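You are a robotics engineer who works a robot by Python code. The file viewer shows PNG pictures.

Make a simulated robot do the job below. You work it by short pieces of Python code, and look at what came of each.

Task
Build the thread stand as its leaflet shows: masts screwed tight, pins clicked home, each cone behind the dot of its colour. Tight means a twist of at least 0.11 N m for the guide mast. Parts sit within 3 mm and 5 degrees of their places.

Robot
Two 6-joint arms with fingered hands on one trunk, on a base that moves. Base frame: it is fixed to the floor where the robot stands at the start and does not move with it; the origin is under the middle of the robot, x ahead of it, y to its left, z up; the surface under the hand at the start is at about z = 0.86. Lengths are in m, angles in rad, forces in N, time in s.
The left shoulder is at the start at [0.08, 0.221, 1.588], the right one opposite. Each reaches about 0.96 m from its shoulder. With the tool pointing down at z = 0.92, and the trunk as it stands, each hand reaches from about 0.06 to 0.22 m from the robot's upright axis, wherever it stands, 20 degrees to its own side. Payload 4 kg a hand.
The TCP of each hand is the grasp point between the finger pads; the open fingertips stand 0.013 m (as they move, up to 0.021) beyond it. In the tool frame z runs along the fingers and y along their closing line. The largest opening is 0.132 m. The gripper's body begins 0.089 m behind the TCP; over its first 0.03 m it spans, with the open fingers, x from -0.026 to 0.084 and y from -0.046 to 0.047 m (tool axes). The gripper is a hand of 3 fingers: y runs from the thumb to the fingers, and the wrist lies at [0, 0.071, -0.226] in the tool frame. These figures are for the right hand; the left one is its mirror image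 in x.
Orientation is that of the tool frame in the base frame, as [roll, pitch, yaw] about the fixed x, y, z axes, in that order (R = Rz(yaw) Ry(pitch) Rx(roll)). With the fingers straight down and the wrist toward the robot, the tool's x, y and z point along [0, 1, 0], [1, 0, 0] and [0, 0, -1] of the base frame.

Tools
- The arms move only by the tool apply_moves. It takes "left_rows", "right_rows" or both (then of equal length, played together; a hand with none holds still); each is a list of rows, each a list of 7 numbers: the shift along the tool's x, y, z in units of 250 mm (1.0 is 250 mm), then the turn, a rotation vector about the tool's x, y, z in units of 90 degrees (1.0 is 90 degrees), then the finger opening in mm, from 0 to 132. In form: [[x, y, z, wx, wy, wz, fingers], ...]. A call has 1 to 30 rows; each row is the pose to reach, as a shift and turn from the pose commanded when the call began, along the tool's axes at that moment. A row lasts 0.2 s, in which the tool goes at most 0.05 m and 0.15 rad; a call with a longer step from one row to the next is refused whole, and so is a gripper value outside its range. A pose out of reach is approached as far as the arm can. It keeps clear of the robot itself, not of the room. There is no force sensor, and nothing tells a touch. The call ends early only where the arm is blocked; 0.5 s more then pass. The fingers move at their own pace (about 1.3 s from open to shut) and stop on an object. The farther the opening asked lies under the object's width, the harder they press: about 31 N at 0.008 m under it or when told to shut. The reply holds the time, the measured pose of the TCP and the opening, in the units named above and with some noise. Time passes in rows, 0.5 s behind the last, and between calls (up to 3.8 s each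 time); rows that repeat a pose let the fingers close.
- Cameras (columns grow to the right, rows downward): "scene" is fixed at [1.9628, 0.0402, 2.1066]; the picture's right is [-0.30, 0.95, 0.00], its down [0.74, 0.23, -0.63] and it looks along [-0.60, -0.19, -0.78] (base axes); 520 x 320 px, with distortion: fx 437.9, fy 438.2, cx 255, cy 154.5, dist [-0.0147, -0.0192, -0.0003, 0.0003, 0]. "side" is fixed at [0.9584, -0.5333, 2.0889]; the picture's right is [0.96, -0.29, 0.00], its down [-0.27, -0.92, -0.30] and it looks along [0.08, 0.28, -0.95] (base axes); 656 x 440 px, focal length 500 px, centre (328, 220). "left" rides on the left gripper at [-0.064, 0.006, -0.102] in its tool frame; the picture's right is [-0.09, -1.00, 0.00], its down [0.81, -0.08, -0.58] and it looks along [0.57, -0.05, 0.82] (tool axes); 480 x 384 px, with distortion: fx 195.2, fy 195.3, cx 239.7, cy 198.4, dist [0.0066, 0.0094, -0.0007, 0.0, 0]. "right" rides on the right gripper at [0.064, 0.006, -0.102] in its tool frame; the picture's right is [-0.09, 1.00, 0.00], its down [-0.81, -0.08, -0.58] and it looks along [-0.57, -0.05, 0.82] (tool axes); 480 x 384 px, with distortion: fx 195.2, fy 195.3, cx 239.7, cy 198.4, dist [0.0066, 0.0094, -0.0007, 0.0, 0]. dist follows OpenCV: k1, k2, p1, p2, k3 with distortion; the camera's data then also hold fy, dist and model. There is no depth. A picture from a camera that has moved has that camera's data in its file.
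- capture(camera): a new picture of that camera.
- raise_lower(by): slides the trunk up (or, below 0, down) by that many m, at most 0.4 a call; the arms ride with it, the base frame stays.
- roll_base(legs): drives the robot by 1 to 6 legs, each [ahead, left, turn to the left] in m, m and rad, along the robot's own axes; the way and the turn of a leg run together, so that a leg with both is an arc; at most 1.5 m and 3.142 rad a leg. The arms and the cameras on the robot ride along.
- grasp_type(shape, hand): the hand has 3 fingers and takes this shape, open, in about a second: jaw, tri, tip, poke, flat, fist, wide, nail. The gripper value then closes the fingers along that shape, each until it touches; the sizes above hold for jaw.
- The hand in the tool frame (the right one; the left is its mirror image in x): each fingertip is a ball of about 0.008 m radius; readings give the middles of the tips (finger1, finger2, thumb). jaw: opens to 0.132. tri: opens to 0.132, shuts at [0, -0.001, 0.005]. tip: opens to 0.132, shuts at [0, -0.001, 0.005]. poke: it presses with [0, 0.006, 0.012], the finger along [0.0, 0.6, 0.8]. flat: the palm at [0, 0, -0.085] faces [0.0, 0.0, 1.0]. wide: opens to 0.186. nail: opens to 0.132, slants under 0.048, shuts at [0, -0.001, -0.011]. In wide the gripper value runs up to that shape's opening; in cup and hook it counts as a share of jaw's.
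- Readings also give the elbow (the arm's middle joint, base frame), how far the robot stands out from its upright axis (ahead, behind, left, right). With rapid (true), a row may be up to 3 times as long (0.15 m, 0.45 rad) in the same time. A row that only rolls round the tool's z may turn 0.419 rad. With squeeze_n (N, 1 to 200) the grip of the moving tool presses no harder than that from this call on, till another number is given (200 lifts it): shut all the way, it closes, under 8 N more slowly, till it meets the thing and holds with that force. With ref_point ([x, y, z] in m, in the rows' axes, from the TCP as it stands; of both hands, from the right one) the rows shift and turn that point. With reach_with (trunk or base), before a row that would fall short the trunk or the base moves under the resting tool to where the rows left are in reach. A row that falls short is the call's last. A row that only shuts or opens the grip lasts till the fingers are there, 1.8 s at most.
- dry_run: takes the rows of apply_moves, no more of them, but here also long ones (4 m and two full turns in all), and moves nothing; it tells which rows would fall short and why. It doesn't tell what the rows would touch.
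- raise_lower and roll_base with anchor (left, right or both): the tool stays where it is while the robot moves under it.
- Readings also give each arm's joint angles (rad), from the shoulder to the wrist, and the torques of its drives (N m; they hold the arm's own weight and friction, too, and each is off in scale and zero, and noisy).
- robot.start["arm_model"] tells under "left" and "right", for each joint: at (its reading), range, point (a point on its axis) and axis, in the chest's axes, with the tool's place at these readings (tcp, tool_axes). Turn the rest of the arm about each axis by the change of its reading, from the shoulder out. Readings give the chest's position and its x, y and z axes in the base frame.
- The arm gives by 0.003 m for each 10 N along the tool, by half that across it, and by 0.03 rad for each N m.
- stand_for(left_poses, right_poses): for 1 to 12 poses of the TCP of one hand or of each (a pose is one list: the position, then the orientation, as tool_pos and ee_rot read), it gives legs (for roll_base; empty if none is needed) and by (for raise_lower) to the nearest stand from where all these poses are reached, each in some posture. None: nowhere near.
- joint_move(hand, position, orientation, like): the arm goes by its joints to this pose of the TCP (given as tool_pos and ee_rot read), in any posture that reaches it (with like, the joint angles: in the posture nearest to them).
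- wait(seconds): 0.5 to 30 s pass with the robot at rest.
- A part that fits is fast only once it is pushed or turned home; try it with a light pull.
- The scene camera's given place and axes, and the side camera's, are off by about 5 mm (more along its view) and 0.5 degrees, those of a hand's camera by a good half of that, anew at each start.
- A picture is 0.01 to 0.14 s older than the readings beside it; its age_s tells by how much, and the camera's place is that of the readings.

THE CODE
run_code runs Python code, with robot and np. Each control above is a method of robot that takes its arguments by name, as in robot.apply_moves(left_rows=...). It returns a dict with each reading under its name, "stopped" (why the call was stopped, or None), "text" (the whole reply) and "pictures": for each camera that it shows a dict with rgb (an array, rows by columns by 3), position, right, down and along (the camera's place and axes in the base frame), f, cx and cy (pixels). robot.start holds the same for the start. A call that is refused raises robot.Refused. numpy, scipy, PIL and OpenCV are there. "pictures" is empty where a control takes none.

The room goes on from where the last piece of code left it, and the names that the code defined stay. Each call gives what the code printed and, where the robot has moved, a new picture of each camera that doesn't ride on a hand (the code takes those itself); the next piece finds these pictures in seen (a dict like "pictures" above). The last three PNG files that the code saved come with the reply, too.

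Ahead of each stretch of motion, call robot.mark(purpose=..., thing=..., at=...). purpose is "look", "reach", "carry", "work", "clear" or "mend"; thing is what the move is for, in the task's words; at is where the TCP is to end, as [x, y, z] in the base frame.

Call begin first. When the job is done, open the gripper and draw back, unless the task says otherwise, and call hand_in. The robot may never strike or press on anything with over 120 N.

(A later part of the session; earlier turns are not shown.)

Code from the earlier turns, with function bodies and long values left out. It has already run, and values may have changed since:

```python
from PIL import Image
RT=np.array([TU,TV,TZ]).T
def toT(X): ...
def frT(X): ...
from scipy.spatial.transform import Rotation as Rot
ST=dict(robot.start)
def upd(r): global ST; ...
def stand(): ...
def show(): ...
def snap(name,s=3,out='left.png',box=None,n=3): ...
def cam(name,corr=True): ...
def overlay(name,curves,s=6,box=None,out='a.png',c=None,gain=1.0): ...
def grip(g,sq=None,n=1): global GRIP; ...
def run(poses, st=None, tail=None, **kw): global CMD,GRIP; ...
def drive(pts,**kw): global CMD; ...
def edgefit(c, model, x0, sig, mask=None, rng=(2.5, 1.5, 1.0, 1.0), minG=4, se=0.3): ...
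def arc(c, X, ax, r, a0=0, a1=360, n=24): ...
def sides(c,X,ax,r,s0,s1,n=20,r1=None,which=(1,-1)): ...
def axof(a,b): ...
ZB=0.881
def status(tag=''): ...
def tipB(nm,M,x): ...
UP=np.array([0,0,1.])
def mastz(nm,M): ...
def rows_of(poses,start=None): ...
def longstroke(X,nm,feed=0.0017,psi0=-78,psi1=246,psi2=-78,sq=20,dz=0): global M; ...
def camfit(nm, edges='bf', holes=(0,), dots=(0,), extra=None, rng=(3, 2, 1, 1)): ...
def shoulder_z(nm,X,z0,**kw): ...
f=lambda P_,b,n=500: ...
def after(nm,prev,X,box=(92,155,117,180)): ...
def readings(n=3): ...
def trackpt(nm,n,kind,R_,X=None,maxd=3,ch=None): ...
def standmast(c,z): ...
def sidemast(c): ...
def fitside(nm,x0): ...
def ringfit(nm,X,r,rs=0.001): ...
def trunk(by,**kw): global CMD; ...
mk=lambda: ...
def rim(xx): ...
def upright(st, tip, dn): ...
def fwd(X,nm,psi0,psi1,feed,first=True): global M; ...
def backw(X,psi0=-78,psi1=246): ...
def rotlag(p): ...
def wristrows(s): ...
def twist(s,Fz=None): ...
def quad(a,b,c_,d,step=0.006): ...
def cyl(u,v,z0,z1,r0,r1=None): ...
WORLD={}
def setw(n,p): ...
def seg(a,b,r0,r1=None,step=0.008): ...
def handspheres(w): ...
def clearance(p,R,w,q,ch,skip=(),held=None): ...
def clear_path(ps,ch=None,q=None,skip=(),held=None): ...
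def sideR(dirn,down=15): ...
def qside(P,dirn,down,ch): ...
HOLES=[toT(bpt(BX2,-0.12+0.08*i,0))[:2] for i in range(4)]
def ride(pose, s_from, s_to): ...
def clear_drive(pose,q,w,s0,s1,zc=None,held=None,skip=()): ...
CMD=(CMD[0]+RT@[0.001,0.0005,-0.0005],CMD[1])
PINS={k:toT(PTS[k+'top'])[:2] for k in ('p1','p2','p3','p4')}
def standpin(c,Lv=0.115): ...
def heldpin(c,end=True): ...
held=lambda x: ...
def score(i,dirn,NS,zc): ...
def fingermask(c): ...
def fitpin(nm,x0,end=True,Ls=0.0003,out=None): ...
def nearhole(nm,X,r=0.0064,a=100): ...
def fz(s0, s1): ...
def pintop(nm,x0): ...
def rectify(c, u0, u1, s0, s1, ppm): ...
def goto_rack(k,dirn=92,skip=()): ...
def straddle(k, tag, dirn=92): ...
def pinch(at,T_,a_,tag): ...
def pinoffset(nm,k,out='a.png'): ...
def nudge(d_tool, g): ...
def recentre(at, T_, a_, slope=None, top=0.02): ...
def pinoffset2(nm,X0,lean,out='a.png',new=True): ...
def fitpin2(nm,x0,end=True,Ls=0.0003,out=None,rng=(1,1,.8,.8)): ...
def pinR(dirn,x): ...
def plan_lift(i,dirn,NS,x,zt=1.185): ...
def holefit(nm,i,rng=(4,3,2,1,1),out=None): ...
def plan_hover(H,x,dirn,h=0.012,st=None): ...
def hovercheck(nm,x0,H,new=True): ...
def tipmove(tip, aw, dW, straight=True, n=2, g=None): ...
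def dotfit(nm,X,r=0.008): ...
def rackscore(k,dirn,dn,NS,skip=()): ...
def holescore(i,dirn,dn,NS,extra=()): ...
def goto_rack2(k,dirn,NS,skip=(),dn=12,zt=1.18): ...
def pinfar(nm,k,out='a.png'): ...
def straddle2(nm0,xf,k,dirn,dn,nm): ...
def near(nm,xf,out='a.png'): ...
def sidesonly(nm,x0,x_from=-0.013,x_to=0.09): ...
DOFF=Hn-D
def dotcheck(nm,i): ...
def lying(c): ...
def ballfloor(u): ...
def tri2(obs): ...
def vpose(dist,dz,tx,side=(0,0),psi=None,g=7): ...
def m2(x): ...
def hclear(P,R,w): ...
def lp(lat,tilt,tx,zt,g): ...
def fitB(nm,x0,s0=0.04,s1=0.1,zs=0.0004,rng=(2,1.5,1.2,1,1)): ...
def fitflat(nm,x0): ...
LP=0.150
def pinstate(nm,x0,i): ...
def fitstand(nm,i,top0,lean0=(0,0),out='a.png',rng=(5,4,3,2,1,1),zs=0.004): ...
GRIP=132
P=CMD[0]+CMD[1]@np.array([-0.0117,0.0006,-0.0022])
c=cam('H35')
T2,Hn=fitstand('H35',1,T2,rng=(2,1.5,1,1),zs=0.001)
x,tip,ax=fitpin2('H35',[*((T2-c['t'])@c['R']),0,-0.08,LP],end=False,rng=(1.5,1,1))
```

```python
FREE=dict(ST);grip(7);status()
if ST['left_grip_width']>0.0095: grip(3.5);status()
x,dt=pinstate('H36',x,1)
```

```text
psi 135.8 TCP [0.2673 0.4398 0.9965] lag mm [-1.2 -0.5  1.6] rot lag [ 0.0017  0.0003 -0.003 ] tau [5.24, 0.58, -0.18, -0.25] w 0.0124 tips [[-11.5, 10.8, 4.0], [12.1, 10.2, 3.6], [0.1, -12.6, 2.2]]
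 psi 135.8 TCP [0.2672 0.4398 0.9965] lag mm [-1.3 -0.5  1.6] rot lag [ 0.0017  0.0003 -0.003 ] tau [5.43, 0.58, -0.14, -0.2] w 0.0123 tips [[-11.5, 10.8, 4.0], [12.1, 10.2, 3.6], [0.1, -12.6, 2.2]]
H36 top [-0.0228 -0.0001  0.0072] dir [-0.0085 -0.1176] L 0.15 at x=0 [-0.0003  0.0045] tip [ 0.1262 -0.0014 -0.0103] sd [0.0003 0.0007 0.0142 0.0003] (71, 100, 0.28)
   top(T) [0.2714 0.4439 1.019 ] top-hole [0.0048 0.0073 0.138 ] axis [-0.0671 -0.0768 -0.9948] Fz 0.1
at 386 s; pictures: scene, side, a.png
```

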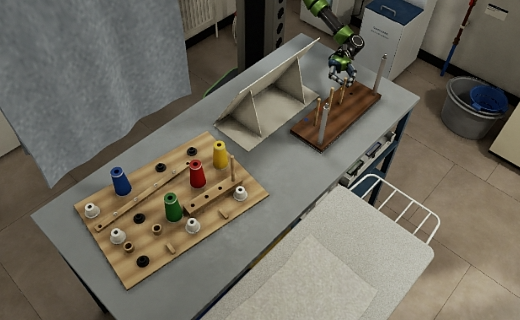

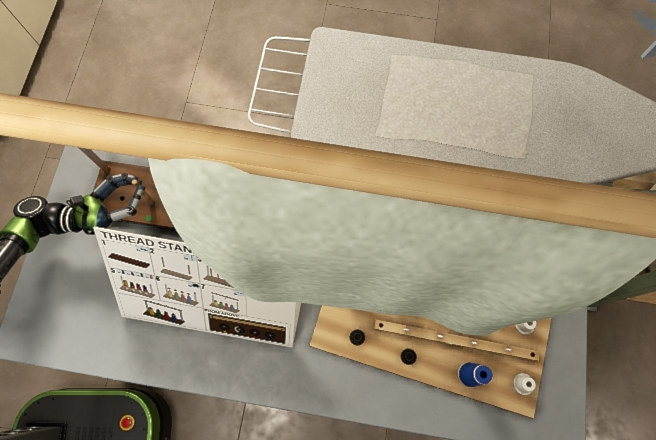

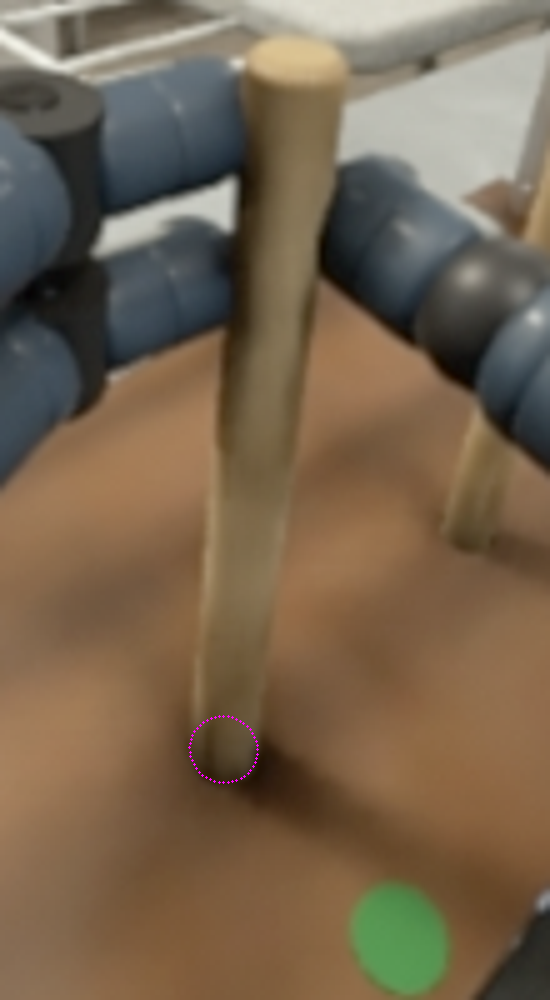

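```python
def rightpush(nm,x,dt,push):
    c=cam(nm);Hn=c['t']+c['R']@x[:3]-dt
    rv=np.cross(dt/np.linalg.norm(dt),UP);Rr=Rot.from_rotvec(rv).as_matrix();Rh=Rot.from_rotvec(rv/2).as_matrix();off=CMD[0]-c['t']
    P1=Hn+Rr@(c['t']-Hn)+off;R1=Rr@CMD[1]
    return [(Hn+Rh@(c['t']-Hn)+off,Rh@CMD[1],GRIP),(P1,R1,GRIP),(P1-push/2*UP,R1,GRIP),(P1-push*UP,R1,GRIP)]
ps=rightpush('H36',x,dt,0.007);print(clear_path(ps,skip=())[0])
robot.mark(purpose='work',thing='pin',at=[float(v) for v in ps[-1][0]])
run(ps,CMD);status()
x,dt=pinstate('H37',x,1)
```

```text
{'n': 4, 'err': 0.0, 'margin': 0.49, 'q4': 0.73, 'clear': (0.0525, 'board:arm'), 'at': 3}
 psi 136.0 TCP [0.2632 0.4352 0.9951] lag mm [-1.2  1.   7.3] rot lag [ 0.0081 -0.0093 -0.0002] tau [0.61, -1.49, 1.39, 0.91] w 0.0123 tips [[-11.5, 10.8, 4.0], [12.1, 10.2, 3.6], [-0.1, -10.6, 3.0]]
H37 top [-0.0224  0.0004  0.0066] dir [-0.0186 -0.1147] L 0.15 at x=0 [-0.     0.004] tip [ 0.1266 -0.0024 -0.0105] sd [0.0003 0.0007 0.0138 0.0003] (68, 100, 0.27)
   top(T) [0.2659 0.4381 1.0176] top-hole [-0.0007  0.0011  0.1366] axis [-0.0146 -0.0218 -0.9997] Fz 12.0
at 387 s; pictures: scene, side, a.png
```

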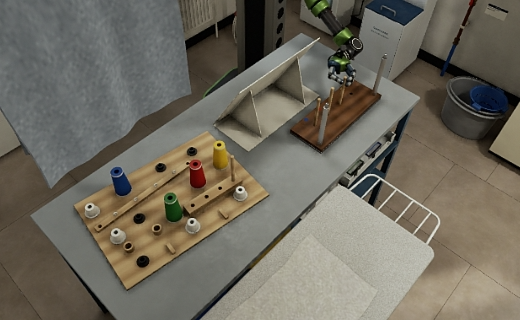

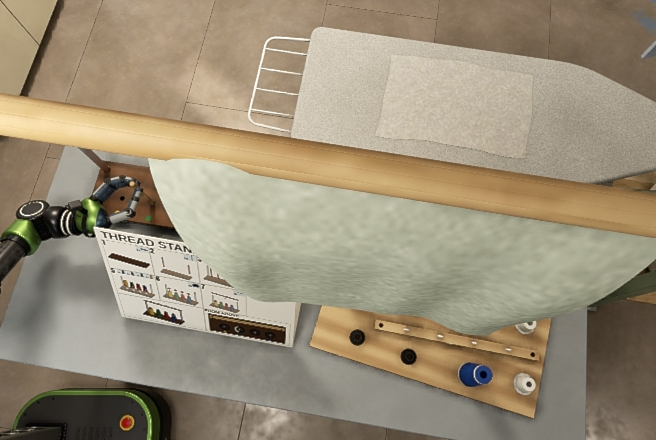

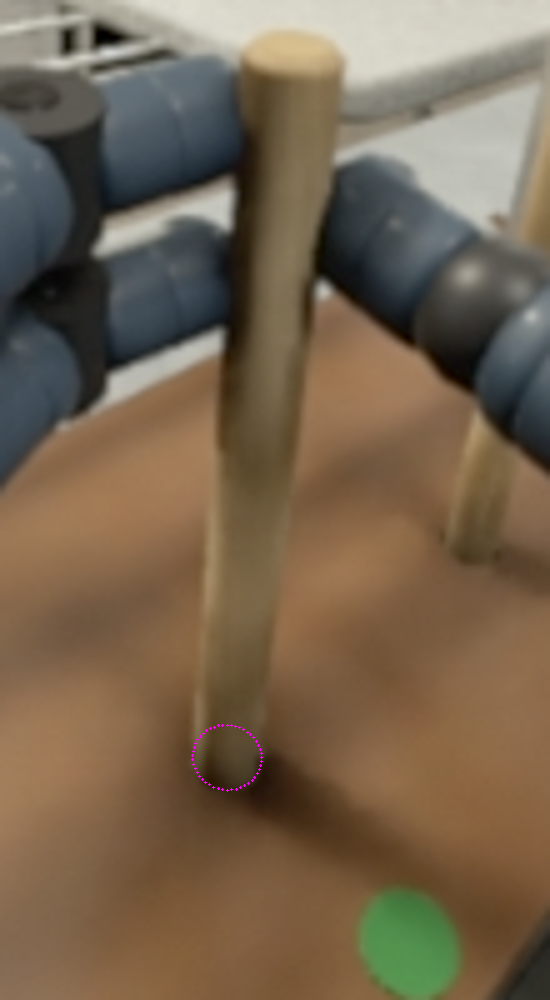

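```python
P0=CMD[0].copy();run([(P0-0.0025*UP,CMD[1],GRIP),(P0-0.005*UP,CMD[1],GRIP)],CMD);status()
x,dt=pinstate('H38',x,1)
c=cam('H38')
for i in (2,3):
    xq,sd,info=edgefit(c,standpin(c,0.06),[*frT([*HOLES[i],1.017]),0,0,0.006],[.002,.002,.003,.02,.02,.00005],fingermask(c),rng=(3,2,1.5,1,1));print('pin',i+1,toT(xq[:3]),xq[3:5],sd[:3],info)
```

```text
psi 136.1 TCP [0.2634 0.4349 0.9932] lag mm [-1.   0.6 10.4] rot lag [ 0.0143 -0.009   0.002 ] tau [-2.49, -2.7, 2.19, 1.62] w 0.0118 tips [[-11.5, 10.8, 4.0], [12.1, 10.2, 3.6], [-0.1, -10.6, 3.0]]
H38 top [-0.023   0.0005  0.0065] dir [-0.0207 -0.1117] L 0.15 at x=0 [-0.     0.004] tip [ 0.1261 -0.0026 -0.0101] sd [0.0003 0.0007 0.0138 0.0003] (69, 100, 0.28)
   top(T) [0.266  0.4372 1.0167] top-hole [-0.0002  0.0009  0.1357] axis [-0.0108 -0.0149 -0.9998] Fz 19.3
pin 3 [0.3488 0.4391 1.0142] [0.0036 0.0007] [0.0016 0.0001 0.0003] (50, 70, 0.36)
pin 4 [0.4287 0.4397 1.015 ] [-0.0035  0.0061] [0.0017 0.0003 0.0003] (64, 70, 0.22)
at 388 s; pictures: scene, side, a.png
```

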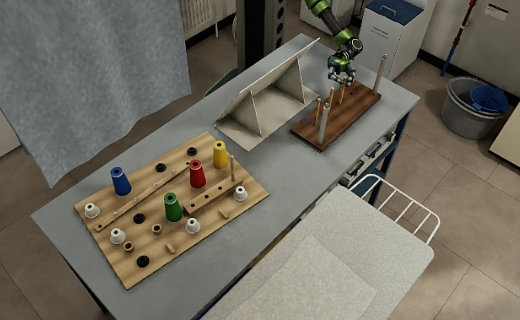

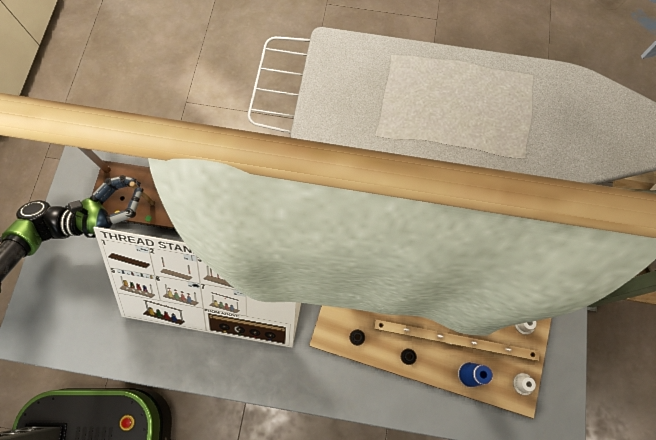

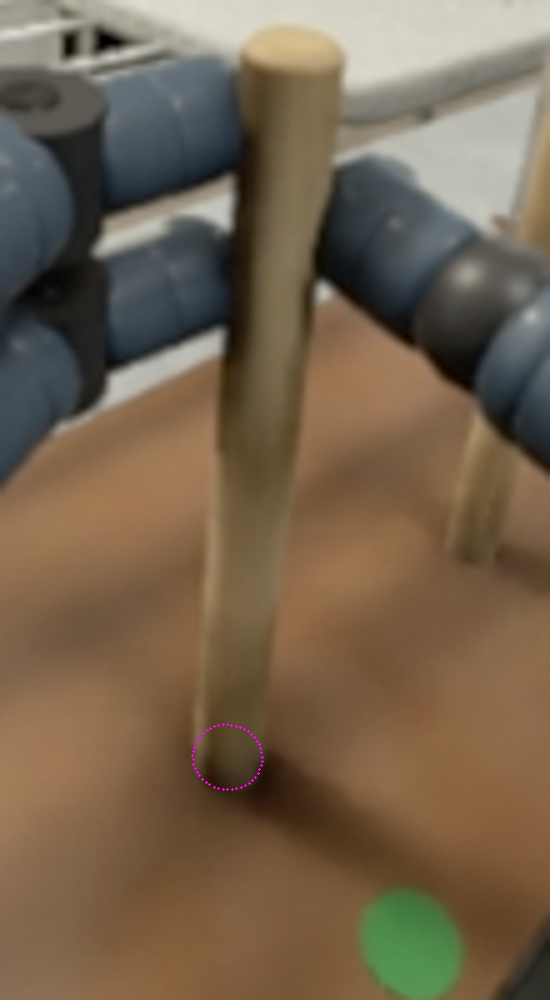

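```python
P0=CMD[0].copy()
run([(P0+0.006*UP,CMD[1],GRIP),(P0+0.011*UP,CMD[1],GRIP),(P0+0.0135*UP,CMD[1],GRIP)],CMD);status()
x,dt=pinstate('H39',x,1)
c=cam('H39')
for i in (2,3):
    xq,sd,info=edgefit(c,standpin(c,0.06),[*frT([*HOLES[i],1.017]),0,0,0.006],[.002,.002,.003,.02,.02,.00005],fingermask(c),rng=(3,2,1.5,1,1));print('pin',i+1,toT(xq[:3]),xq[3:5],sd[:3],info)
```

```text
psi 136.0 TCP [0.2624 0.436  0.9979] lag mm [-2.1  1.8  1.6] rot lag [-0.0037  0.     -0.0011] tau [9.08, 2.0, -1.11, -1.05] w 0.0119 tips [[-11.5, 10.8, 4.0], [12.1, 10.2, 3.6], [-0.1, -10.6, 3.0]]
H39 top [-0.0229  0.0001  0.007 ] dir [-0.0087 -0.112 ] L 0.15 at x=0 [-0.0001  0.0044] tip [ 0.1261 -0.0012 -0.0097] sd [0.001  0.0008 0.0141 0.0003] (60, 100, 0.3)
   top(T) [0.2665 0.4385 1.0212] top-hole [0.001  0.0012 0.1402] axis [-0.0283 -0.0246 -0.9993] Fz -8.3
pin 3 [0.346  0.4392 1.0181] [ 0.0015 -0.0031] [0.0015 0.0001 0.0003] (57, 70, 0.29)
pin 4 [0.4282 0.4406 1.015 ] [-0.004   0.0065] [0.0017 0.0003 0.0003] (66, 70, 0.26)
at 390 s; pictures: scene, side, a.png
```

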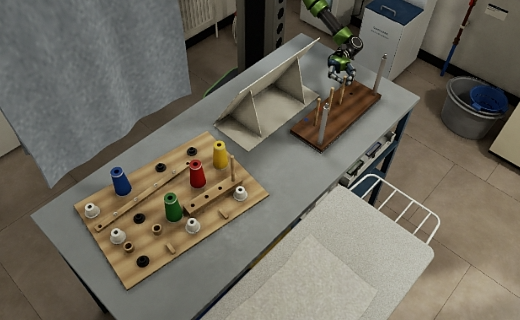

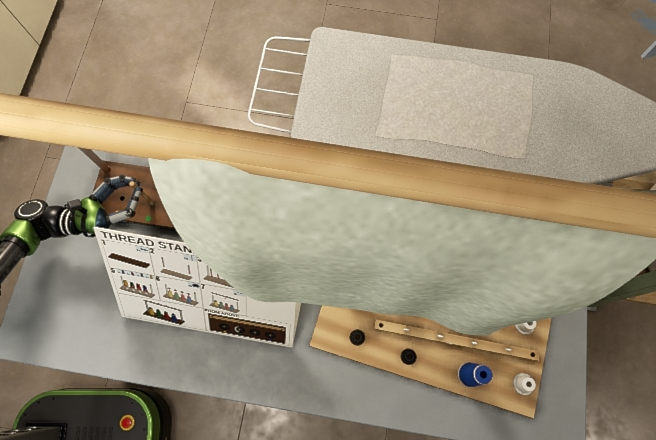

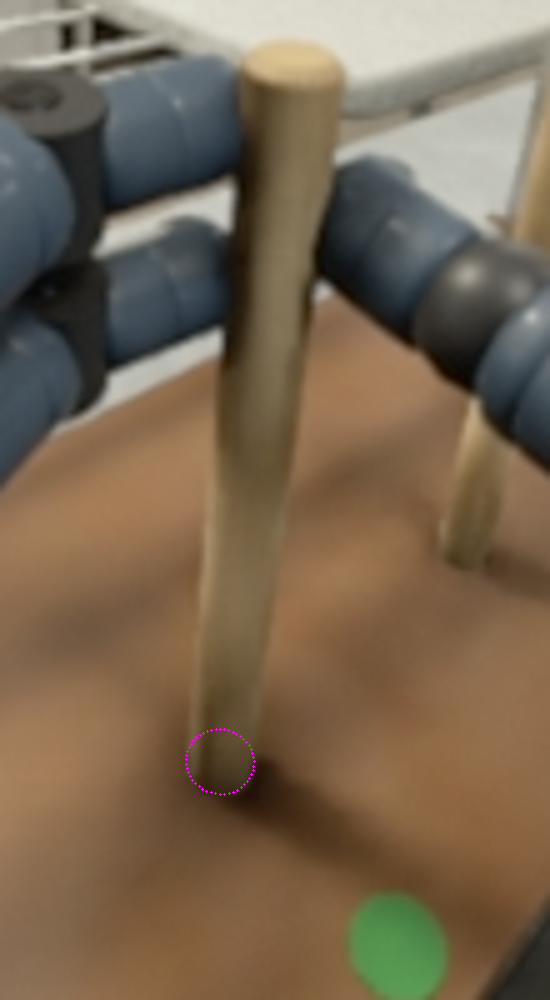

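```python
P0=CMD[0].copy();bk=RT@np.array([-0.0006,-0.0008,0])
run([(P0-0.006*UP+bk,CMD[1],GRIP),(P0-0.0115*UP+bk,CMD[1],GRIP)],CMD);status()
x,dt=pinstate('H40',x,1)
robot.mark(purpose='clear',thing='pin',at=[float(v) for v in CMD[0]+0.0075*UP])
run([(CMD[0]+0.004*UP,CMD[1],GRIP),(CMD[0]+0.0075*UP,CMD[1],GRIP)],CMD,tail=26);status();snap('H41',out=None)
c=cam('H41');T2,Hn=fitstand('H41',1,c['t']+c['R']@[-0.0225,0,0.0065],rng=(2,1.5,1,1),zs=0.002)
for i in (2,3):
    xq,sd,info=edgefit(c,standpin(c,0.06),[*frT([*HOLES[i],1.017]),0,0,0.006],[.002,.002,.003,.02,.02,.00005],fingermask(c),rng=(3,2,1.5,1,1));print('pin',i+1,toT(xq[:3]),xq[3:5],sd[:3],info)
setw('q2',cyl(*HOLES[1],ZB,1.017,0.006))
```

```text
psi 136.0 TCP [0.2627 0.4323 0.9938] lag mm [-1.2 -1.1  9. ] rot lag [ 0.012  -0.0089 -0.0011] tau [1.84, -1.23, 1.09, 0.77] w 0.0118 tips [[-11.8, 11.8, 5.1], [12.1, 10.2, 3.6], [-0.1, -10.6, 3.0]]
H40 top [-0.0223  0.0003  0.0068] dir [-0.0136 -0.1144] L 0.15 at x=0 [-0.      0.0043] tip [ 0.1267 -0.0018 -0.0102] sd [0.0003 0.0008 0.0136 0.0003] (68, 100, 0.28)
   top(T) [0.2668 0.4356 1.0166] top-hole [0.0002 0.0003 0.1356] axis [-0.0178 -0.0156 -0.9997] Fz 10.3
 psi 136.1 TCP [0.263  0.4322 0.9927] lag mm [-0.9 -1.2  0.4] rot lag [-0.0017 -0.0005  0.0009] tau [5.09, 0.59, -0.35, -0.24] w 0.0276 tips [[-12.1, 21.3, 4.8], [12.3, 22.3, 4.6], [0.6, -21.9, 4.7]]
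top [0.2651 0.436  1.0171] top-hole [-0.0011 -0.001   0.1361] length above 0.1361 [0.0007 0.0002 0.0002] (101, 110, 0.33) in tool [-0.0241  0.0014  0.006 ]
pin 3 [0.3491 0.4399 1.0173] [-0.0138  0.0047] [0.0016 0.0001 0.0003] (45, 70, 0.34)
pin 4 [0.4282 0.4401 1.0151] [-0.0025  0.0079] [0.0016 0.0003 0.0003] (66, 70, 0.21)
at 393 s; pictures: scene, side, a.png
```

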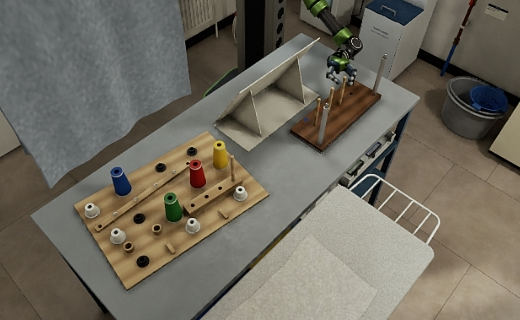

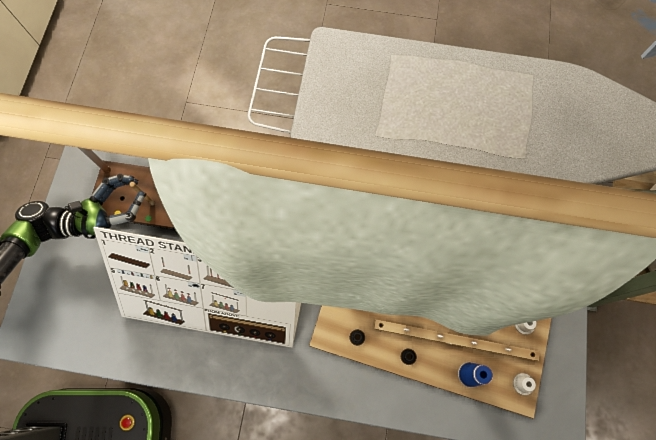

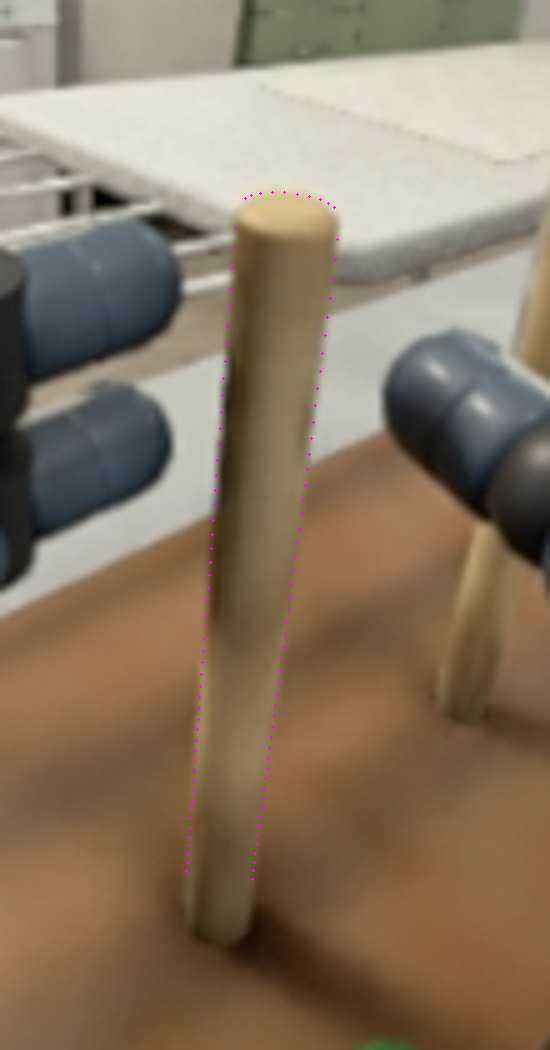

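```python
NS=(PINS['p1'][0]-0.12,-0.335,10)
for dirn in (97,102,107): print(dirn,rackscore('p1',dirn,8,NS))
ps=goto_rack2('p1',102,NS)
info,q=clear_path(ps[2:]);s0=stand();cd=clear_drive(ps[-1][:2],q,26,s0,NS);assert info['margin']>0.1 and info['clear'][0]>0.015 and cd[0]>0.025
robot.mark(purpose='clear',thing='pin',at=[float(v) for v in ps[-1][0]])
run(ps,CMD)
robot.mark(purpose='reach',thing='pin',at=[float(v) for v in frT([*PINS['p1'],0.996])])
drive([NS]);show();snap('I1',s=2,out='left.png')
xf=pinfar('I1','p1')
```

```text
97 {'n': 7, 'err': 0.0, 'margin': 0.47, 'q4': 1.52, 'clear': (0.0067, 'yel'), 'at': 0}
102 {'n': 7, 'err': 0.0, 'margin': 0.47, 'q4': 1.52, 'clear': (0.0067, 'yel'), 'at': 0}
107 {'n': 7, 'err': 0.0, 'margin': 0.39, 'q4': 1.51, 'clear': (0.0069, 'yel'), 'at': 0}
{'n': 10, 'err': 0.0, 'margin': 0.43, 'q4': 1.35, 'clear': (0.0454, 'leaflet'), 'at': 1} (0.0456, 'leaflet', np.float64(0.79)) [0.131  0.4086 1.18  ]
t 400.9 TCP(T) [0.8253 0.4039 1.1792] psi -168.8 z(T) [-0.1907  0.9599 -0.2053] grip 0.0276 stand [ 0.703 -0.327  9.831] chest z 1.5311
  q [1.206, -0.262, 0.0, 2.145, 0.614, -0.564, 1.114] tau [1.72, 6.07, 0.24, 7.12, -0.22, 1.3, -0.17]
pin [0.8258 0.4038 1.0163] lean [ 0.0051 -0.0047  1.    ] [0.0001 0.0002] (66, 70, 0.34)
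at 401 s; pictures: scene, side, left.png, a.png
```

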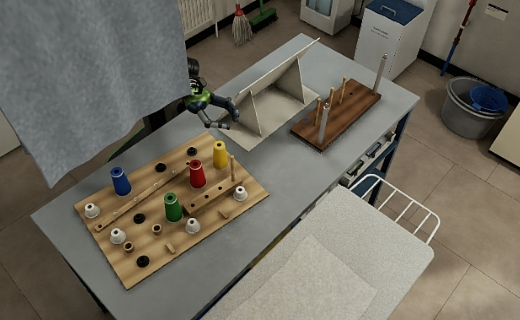

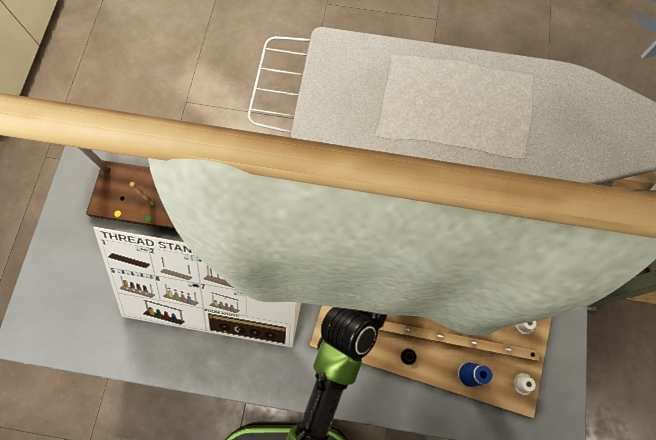

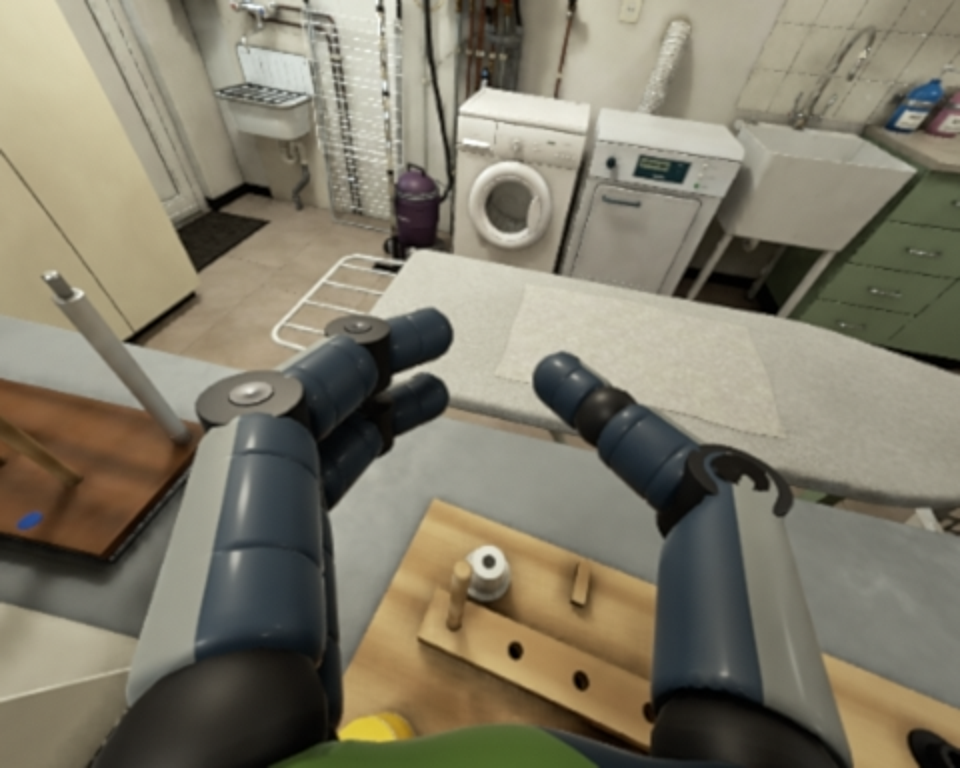

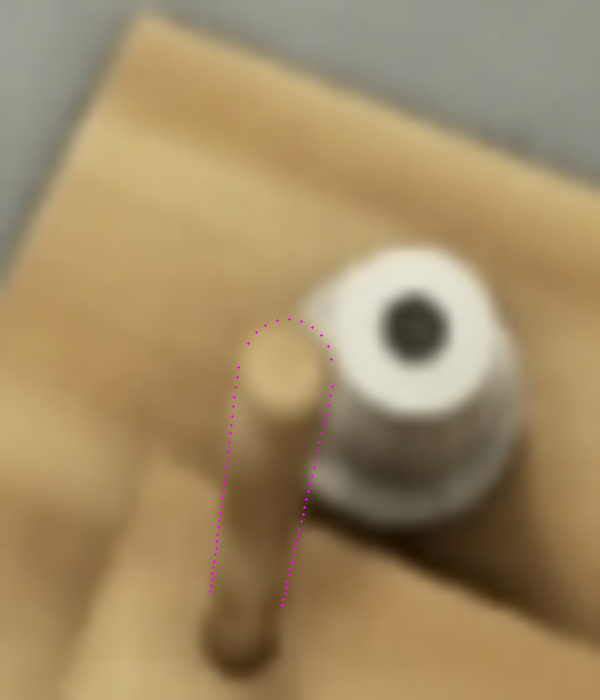

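```python
GS=np.array([0,-0.0005,0.0043])
def near(nm,xf,out='a.png'):
    snap(nm,out=None);c=cam(nm);T=(xf[:3]-c['t'])@c['R'];a=-axof(xf[3],xf[4])@c['R']
    x,tip,ax=fitpin2(nm,[*T,a[1]/a[0],a[2]/a[0],LP],end=False,rng=(2.5,1.5,1,1))
    x,tip,ax=fitpin2(nm,x,end=False,rng=(1,1,.8),out=out);print('  top(T)',toT(c['t']+c['R']@x[:3]),'prior at x=0',(T-a*T[0]/a[0])[1:],sidesonly(nm,x)[0]);return x
x=straddle2('I1',xf,'p1',102,8,'I2')
```

```text
{'n': 6, 'err': 0.0, 'margin': 0.48, 'q4': 1.52, 'clear': (0.0065, 'yel'), 'at': 5}
 psi -168.0 TCP [0.8267 0.3983 0.9963] lag mm [ 0.7 -1.3 -0.1] rot lag [ 0.0031 -0.001  -0.0005] tau [6.71, -0.23, -0.33, -0.21] w 0.0276 tips [[-12.1, 21.3, 4.8], [12.3, 22.3, 4.6], [0.6, -21.9, 4.7]]
I2 top [-0.0213 -0.0004  0.0042] dir [0.0001 0.1608] L 0.15 at x=0 [-0.0004  0.0076] tip [ 0.1268 -0.0004  0.028 ] sd [0.0002 0.0006 0.0111 0.0003] (98, 100, 0.18)
I2 top [-0.0212 -0.0005  0.0044] dir [0.0008 0.1589] L 0.15 at x=0 [-0.0004  0.0078] tip [ 0.1269 -0.0003  0.028 ] sd [0.0002 0.0006 0.0112 0.0003] (97, 100, 0.17)
  top(T) [0.8255 0.405  1.0162] prior at x=0 [-0.0004  0.0062] [-0.0005  0.008   0.0016  0.1544]
at 403 s; pictures: scene, side, a.png
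```

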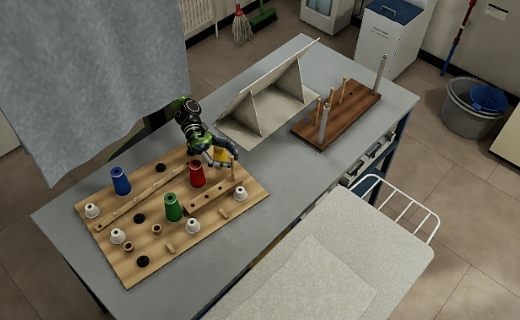

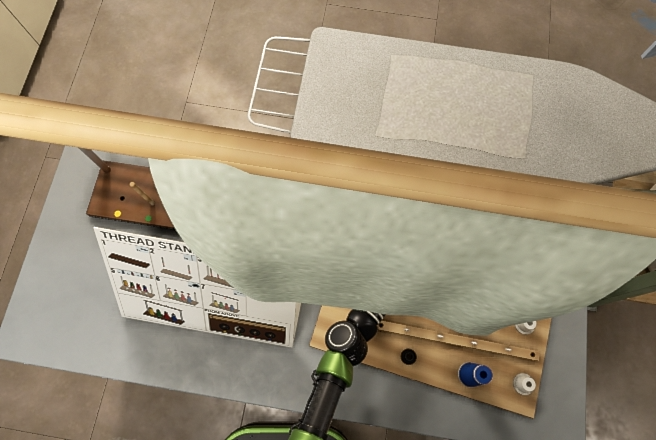

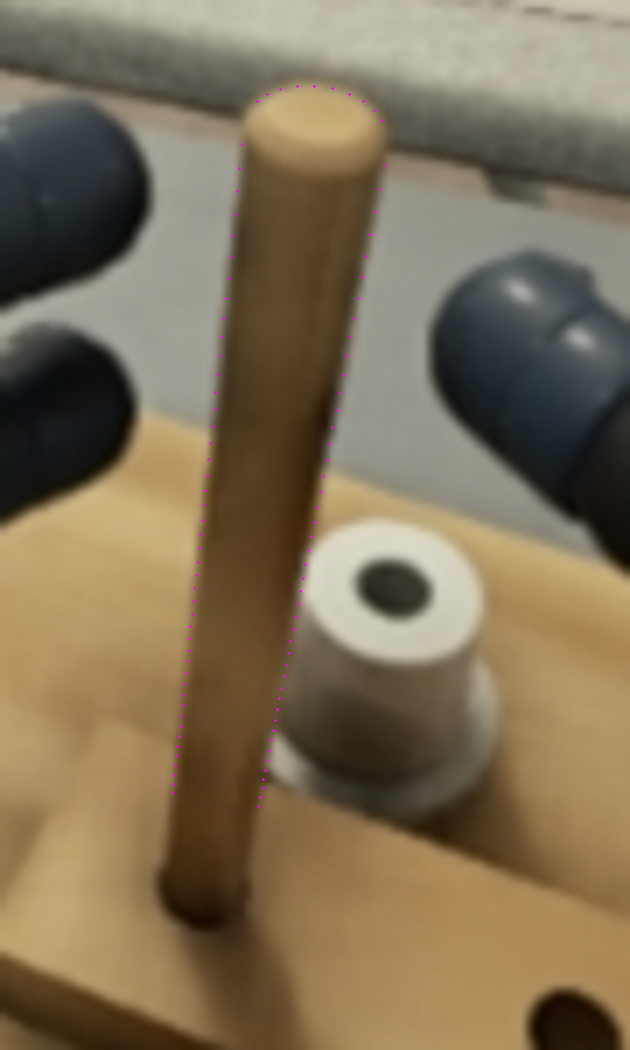

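```python
nudge([0,0,0.0013],26);status();snap('I3',out=None)
x,tip,ax=fitpin2('I3',x+np.array([0,0,-0.0013,0,0,0]),end=False,rng=(1.5,1,1,1));x,tip,ax=fitpin2('I3',x,end=False,out='b.png');p,_,_=sidesonly('I3',x);print(p)
if 0.0054<p[1]<0.0071 and -0.002<p[0]<0.0008:
    grip(7);status();snap('I4',out=None)
    x,tip,ax=fitpin2('I4',x+np.array([0,0,-0.001,0,0,0]),end=False,rng=(1.5,1,1,1),out='a.png');print(sidesonly('I4',x))
```

```text
psi -168.0 TCP [0.8264 0.4005 0.9962] lag mm [ 0.6 -0.4 -0. ] rot lag [ 0.0012 -0.0014 -0.0005] tau [6.43, -0.24, -0.3, -0.18] w 0.0276 tips [[-12.1, 21.3, 4.8], [12.3, 22.3, 4.6], [0.6, -21.9, 4.7]]
I3 top [-0.0207  0.0005  0.0026] dir [0.0022 0.1554] L 0.15 at x=0 [0.0005 0.0058] tip [0.1275 0.0008 0.0256] sd [0.0002 0.0006 0.0109 0.0003] (97, 100, 0.2)
I3 top [-0.0207  0.0005  0.0025] dir [0.0022 0.1553] L 0.15 at x=0 [0.0005 0.0057] tip [0.1275 0.0008 0.0255] sd [0.0002 0.0006 0.0109 0.0003] (96, 100, 0.18)
[0.0005 0.006  0.0032 0.1448]
 psi -168.0 TCP [0.8264 0.4005 0.9962] lag mm [ 0.6 -0.4 -0. ] rot lag [ 0.0012 -0.0014 -0.0005] tau [7.05, -0.16, -0.33, -0.21] w 0.01 tips [[-12.7, 13.0, 5.0], [12.2, 13.1, 4.6], [-0.4, -10.6, 2.8]]
I4 top [-0.0203  0.0022  0.0013] dir [-0.0117  0.157 ] L 0.15 at x=0 [0.002  0.0045] tip [0.1279 0.0005 0.0246] sd [0.0002 0.0007 0.0109 0.0003] (86, 100, 0.21)
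(array([ 0.002 ,  0.0045, -0.0116,  0.157 ]), array([0.0001, 0.0006, 0.0012, 0.013 ]), (103, 120, 0.2))
at 405 s; pictures: scene, side, b.png, a.png
```

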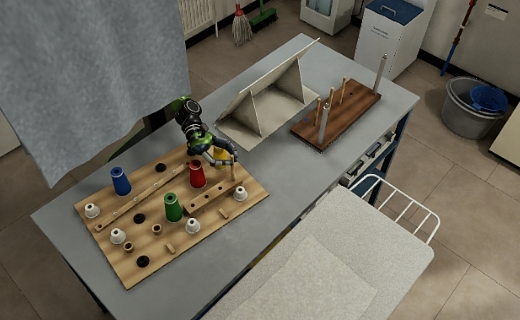

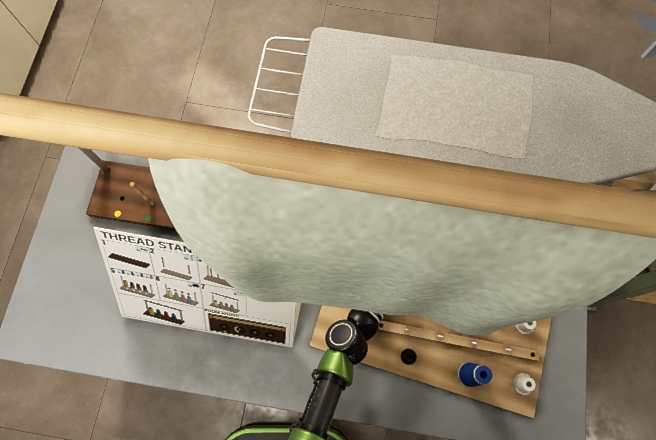

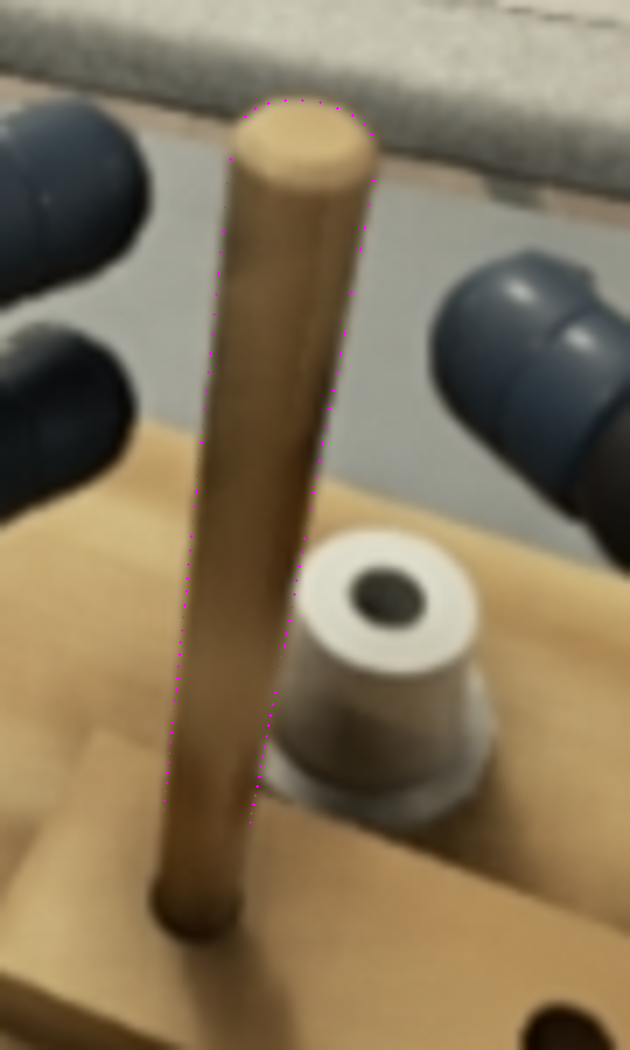

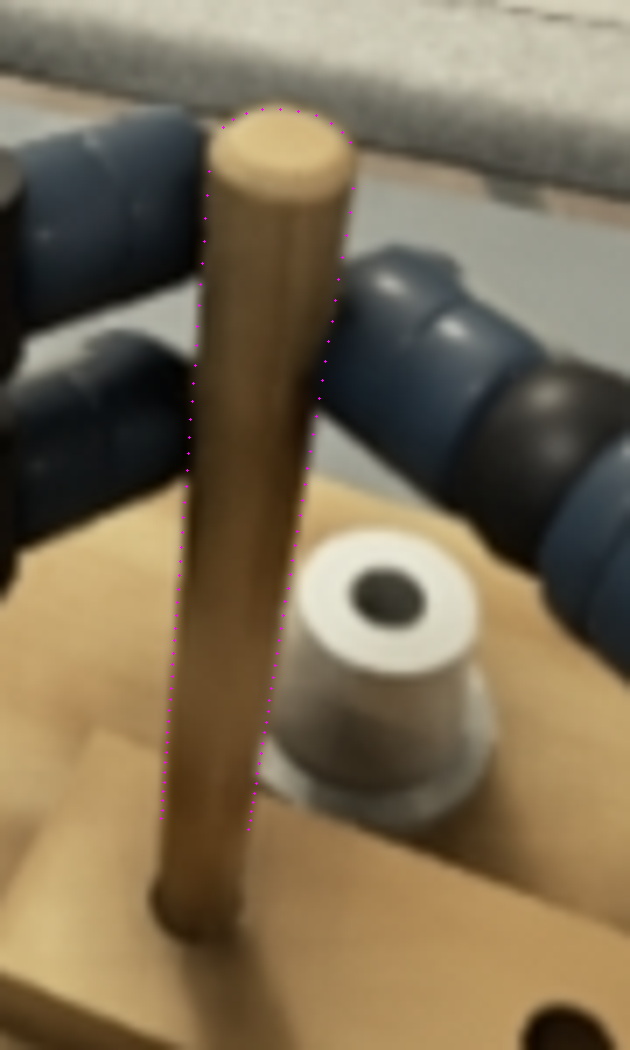

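```python
robot.mark(purpose='carry',thing='pin',at=[float(v) for v in frT([*HOLES[0],0.995])])
run([(CMD[0]-0.010*(CMD[1]@ax),CMD[1],GRIP)],CMD);status();snap('I5',out=None)
x,tip,ax=fitpin2('I5',x,end=False,rng=(1.5,1,1,.8));print(sidesonly('I5',x))
a1=np.hstack([overlay('I4',[],6,(200,140,300,290),None),overlay('I5',[],6,(200,140,300,290),None)]);Image.fromarray(a1).save('a.png')
```

```text
psi -168.0 TCP [0.8277 0.4013 1.0067] lag mm [2.  0.6 0.5] rot lag [ 0.0012 -0.0014 -0.0005] tau [7.52, -0.25, -0.18, -0.22] w 0.0099 tips [[-12.7, 13.0, 5.0], [12.2, 13.1, 4.6], [-0.4, -10.6, 2.8]]
I5 top [-0.0202  0.0019  0.0014] dir [-0.0104  0.1597] L 0.15 at x=0 [0.0017 0.0047] tip [0.1279 0.0004 0.0251] sd [0.0002 0.0007 0.0112 0.0003] (87, 100, 0.19)
(array([ 0.0017,  0.0049, -0.0098,  0.1544]), array([0.0001, 0.0006, 0.0012, 0.0135]), (102, 120, 0.17))
at 406 s; pictures: scene, side, a.png
```

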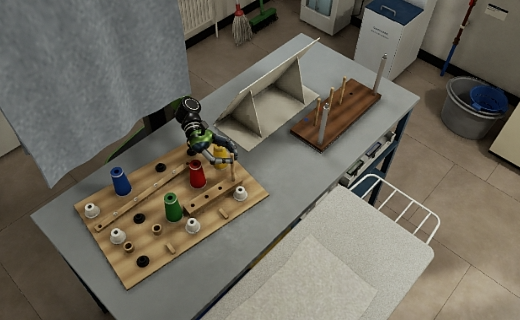

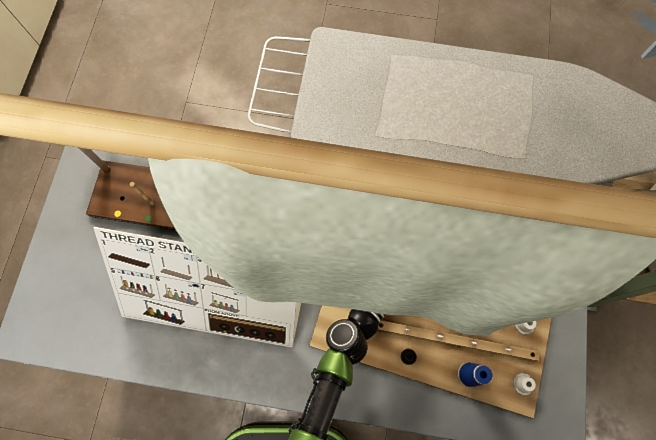

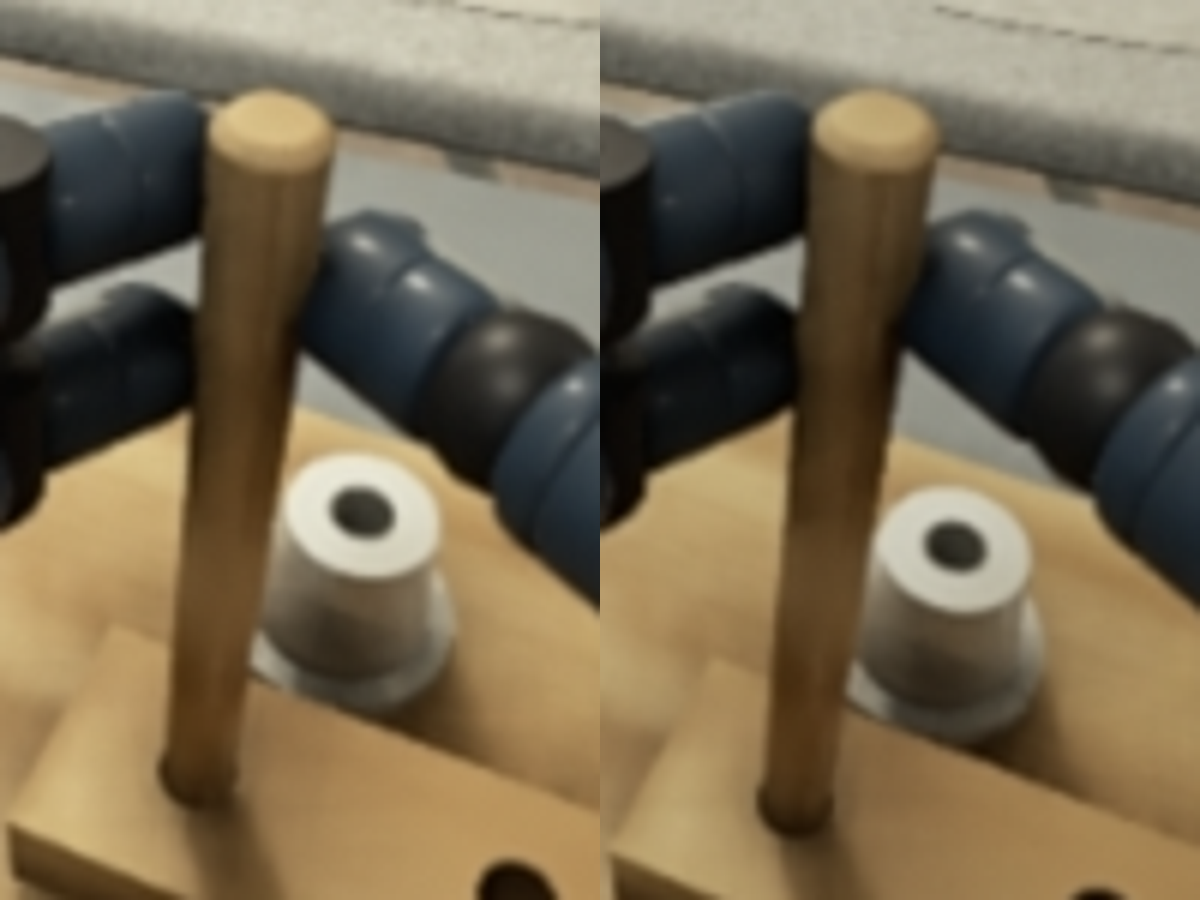

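```python
XP=x.copy();WORLD.pop('p1',None);NS=(0.0,-0.325,10)
ps,hov=plan_lift(0,72,NS,XP)
info,q=clear_path(ps[3:],held=held(XP),skip=('rack',));cd=clear_drive(hov,q,GRIP,stand(),NS,held=held(XP));assert info['clear'][0]>0.015 and info['margin']>0.1 and cd[0]>0.025
run(ps,CMD);status();snap('I6',out=None)
x,tip,ax=fitpin2('I6',XP,end=True,out='b.png',rng=(4,3,2,1,1),Ls=0.0002)
if ST['left_grip_width']>0.009:
    drive([NS]);status();show();snap('I7',s=2,out='left.png')
    x,tip,ax=fitpin2('I7',x,end=True,out='a.png',rng=(4,3,2,1,1),Ls=0.0002)
```

```text
{'n': 6, 'err': 0.0, 'margin': 0.5, 'q4': 1.99, 'clear': (0.0673, 'leaflet:arm'), 'at': 5} (0.0318, 'q4', np.float64(0.67)) [0.8911 0.4251 1.185 ]
 psi 161.8 TCP [0.8924 0.4249 1.1853] lag mm [ 1.3 -0.2  0.3] rot lag [ 0.0043  0.0002 -0.0014] tau [7.48, 0.44, 0.68, -0.25] w 0.0096 tips [[-12.1, 12.1, 5.2], [12.2, 13.1, 4.6], [-0.4, -11.4, 3.2]]
I6 top [-0.0197  0.0011  0.0029] dir [0.0009 0.1301] L 0.1501 at x=0 [0.0011 0.0055] tip [0.1291 0.0012 0.0223] sd [0.0002 0.0006 0.0032 0.0002] (99, 110, 0.17)
 psi 162.4 TCP [0.1787 0.4285 1.1853] lag mm [0. 0. 0.] rot lag [0. 0. 0.] tau [7.18, 0.3, 0.8, -0.19] w 0.0096 tips [[-12.1, 12.1, 5.2], [12.2, 13.1, 4.6], [-0.4, -11.4, 3.2]]
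t 412.7 TCP(T) [0.1787 0.4285 1.1853] psi 162.4 z(T) [ 0.2981  0.9422 -0.153 ] grip 0.0096 stand [-0.006 -0.328 10.519] chest z 1.5302
  q [1.375, -0.11, 0.0, 1.991, 1.246, -1.073, 0.52] tau [1.69, 8.66, -0.16, 7.18, 0.3, 0.8, -0.19]
I7 top [-0.0197  0.001   0.0032] dir [0.0015 0.1269] L 0.1501 at x=0 [0.0011 0.0057] tip [0.1292 0.0013 0.0221] sd [0.0003 0.0006 0.0036 0.0002] (94, 110, 0.23)
at 413 s; pictures: scene, side, b.png, left.png, a.png
```

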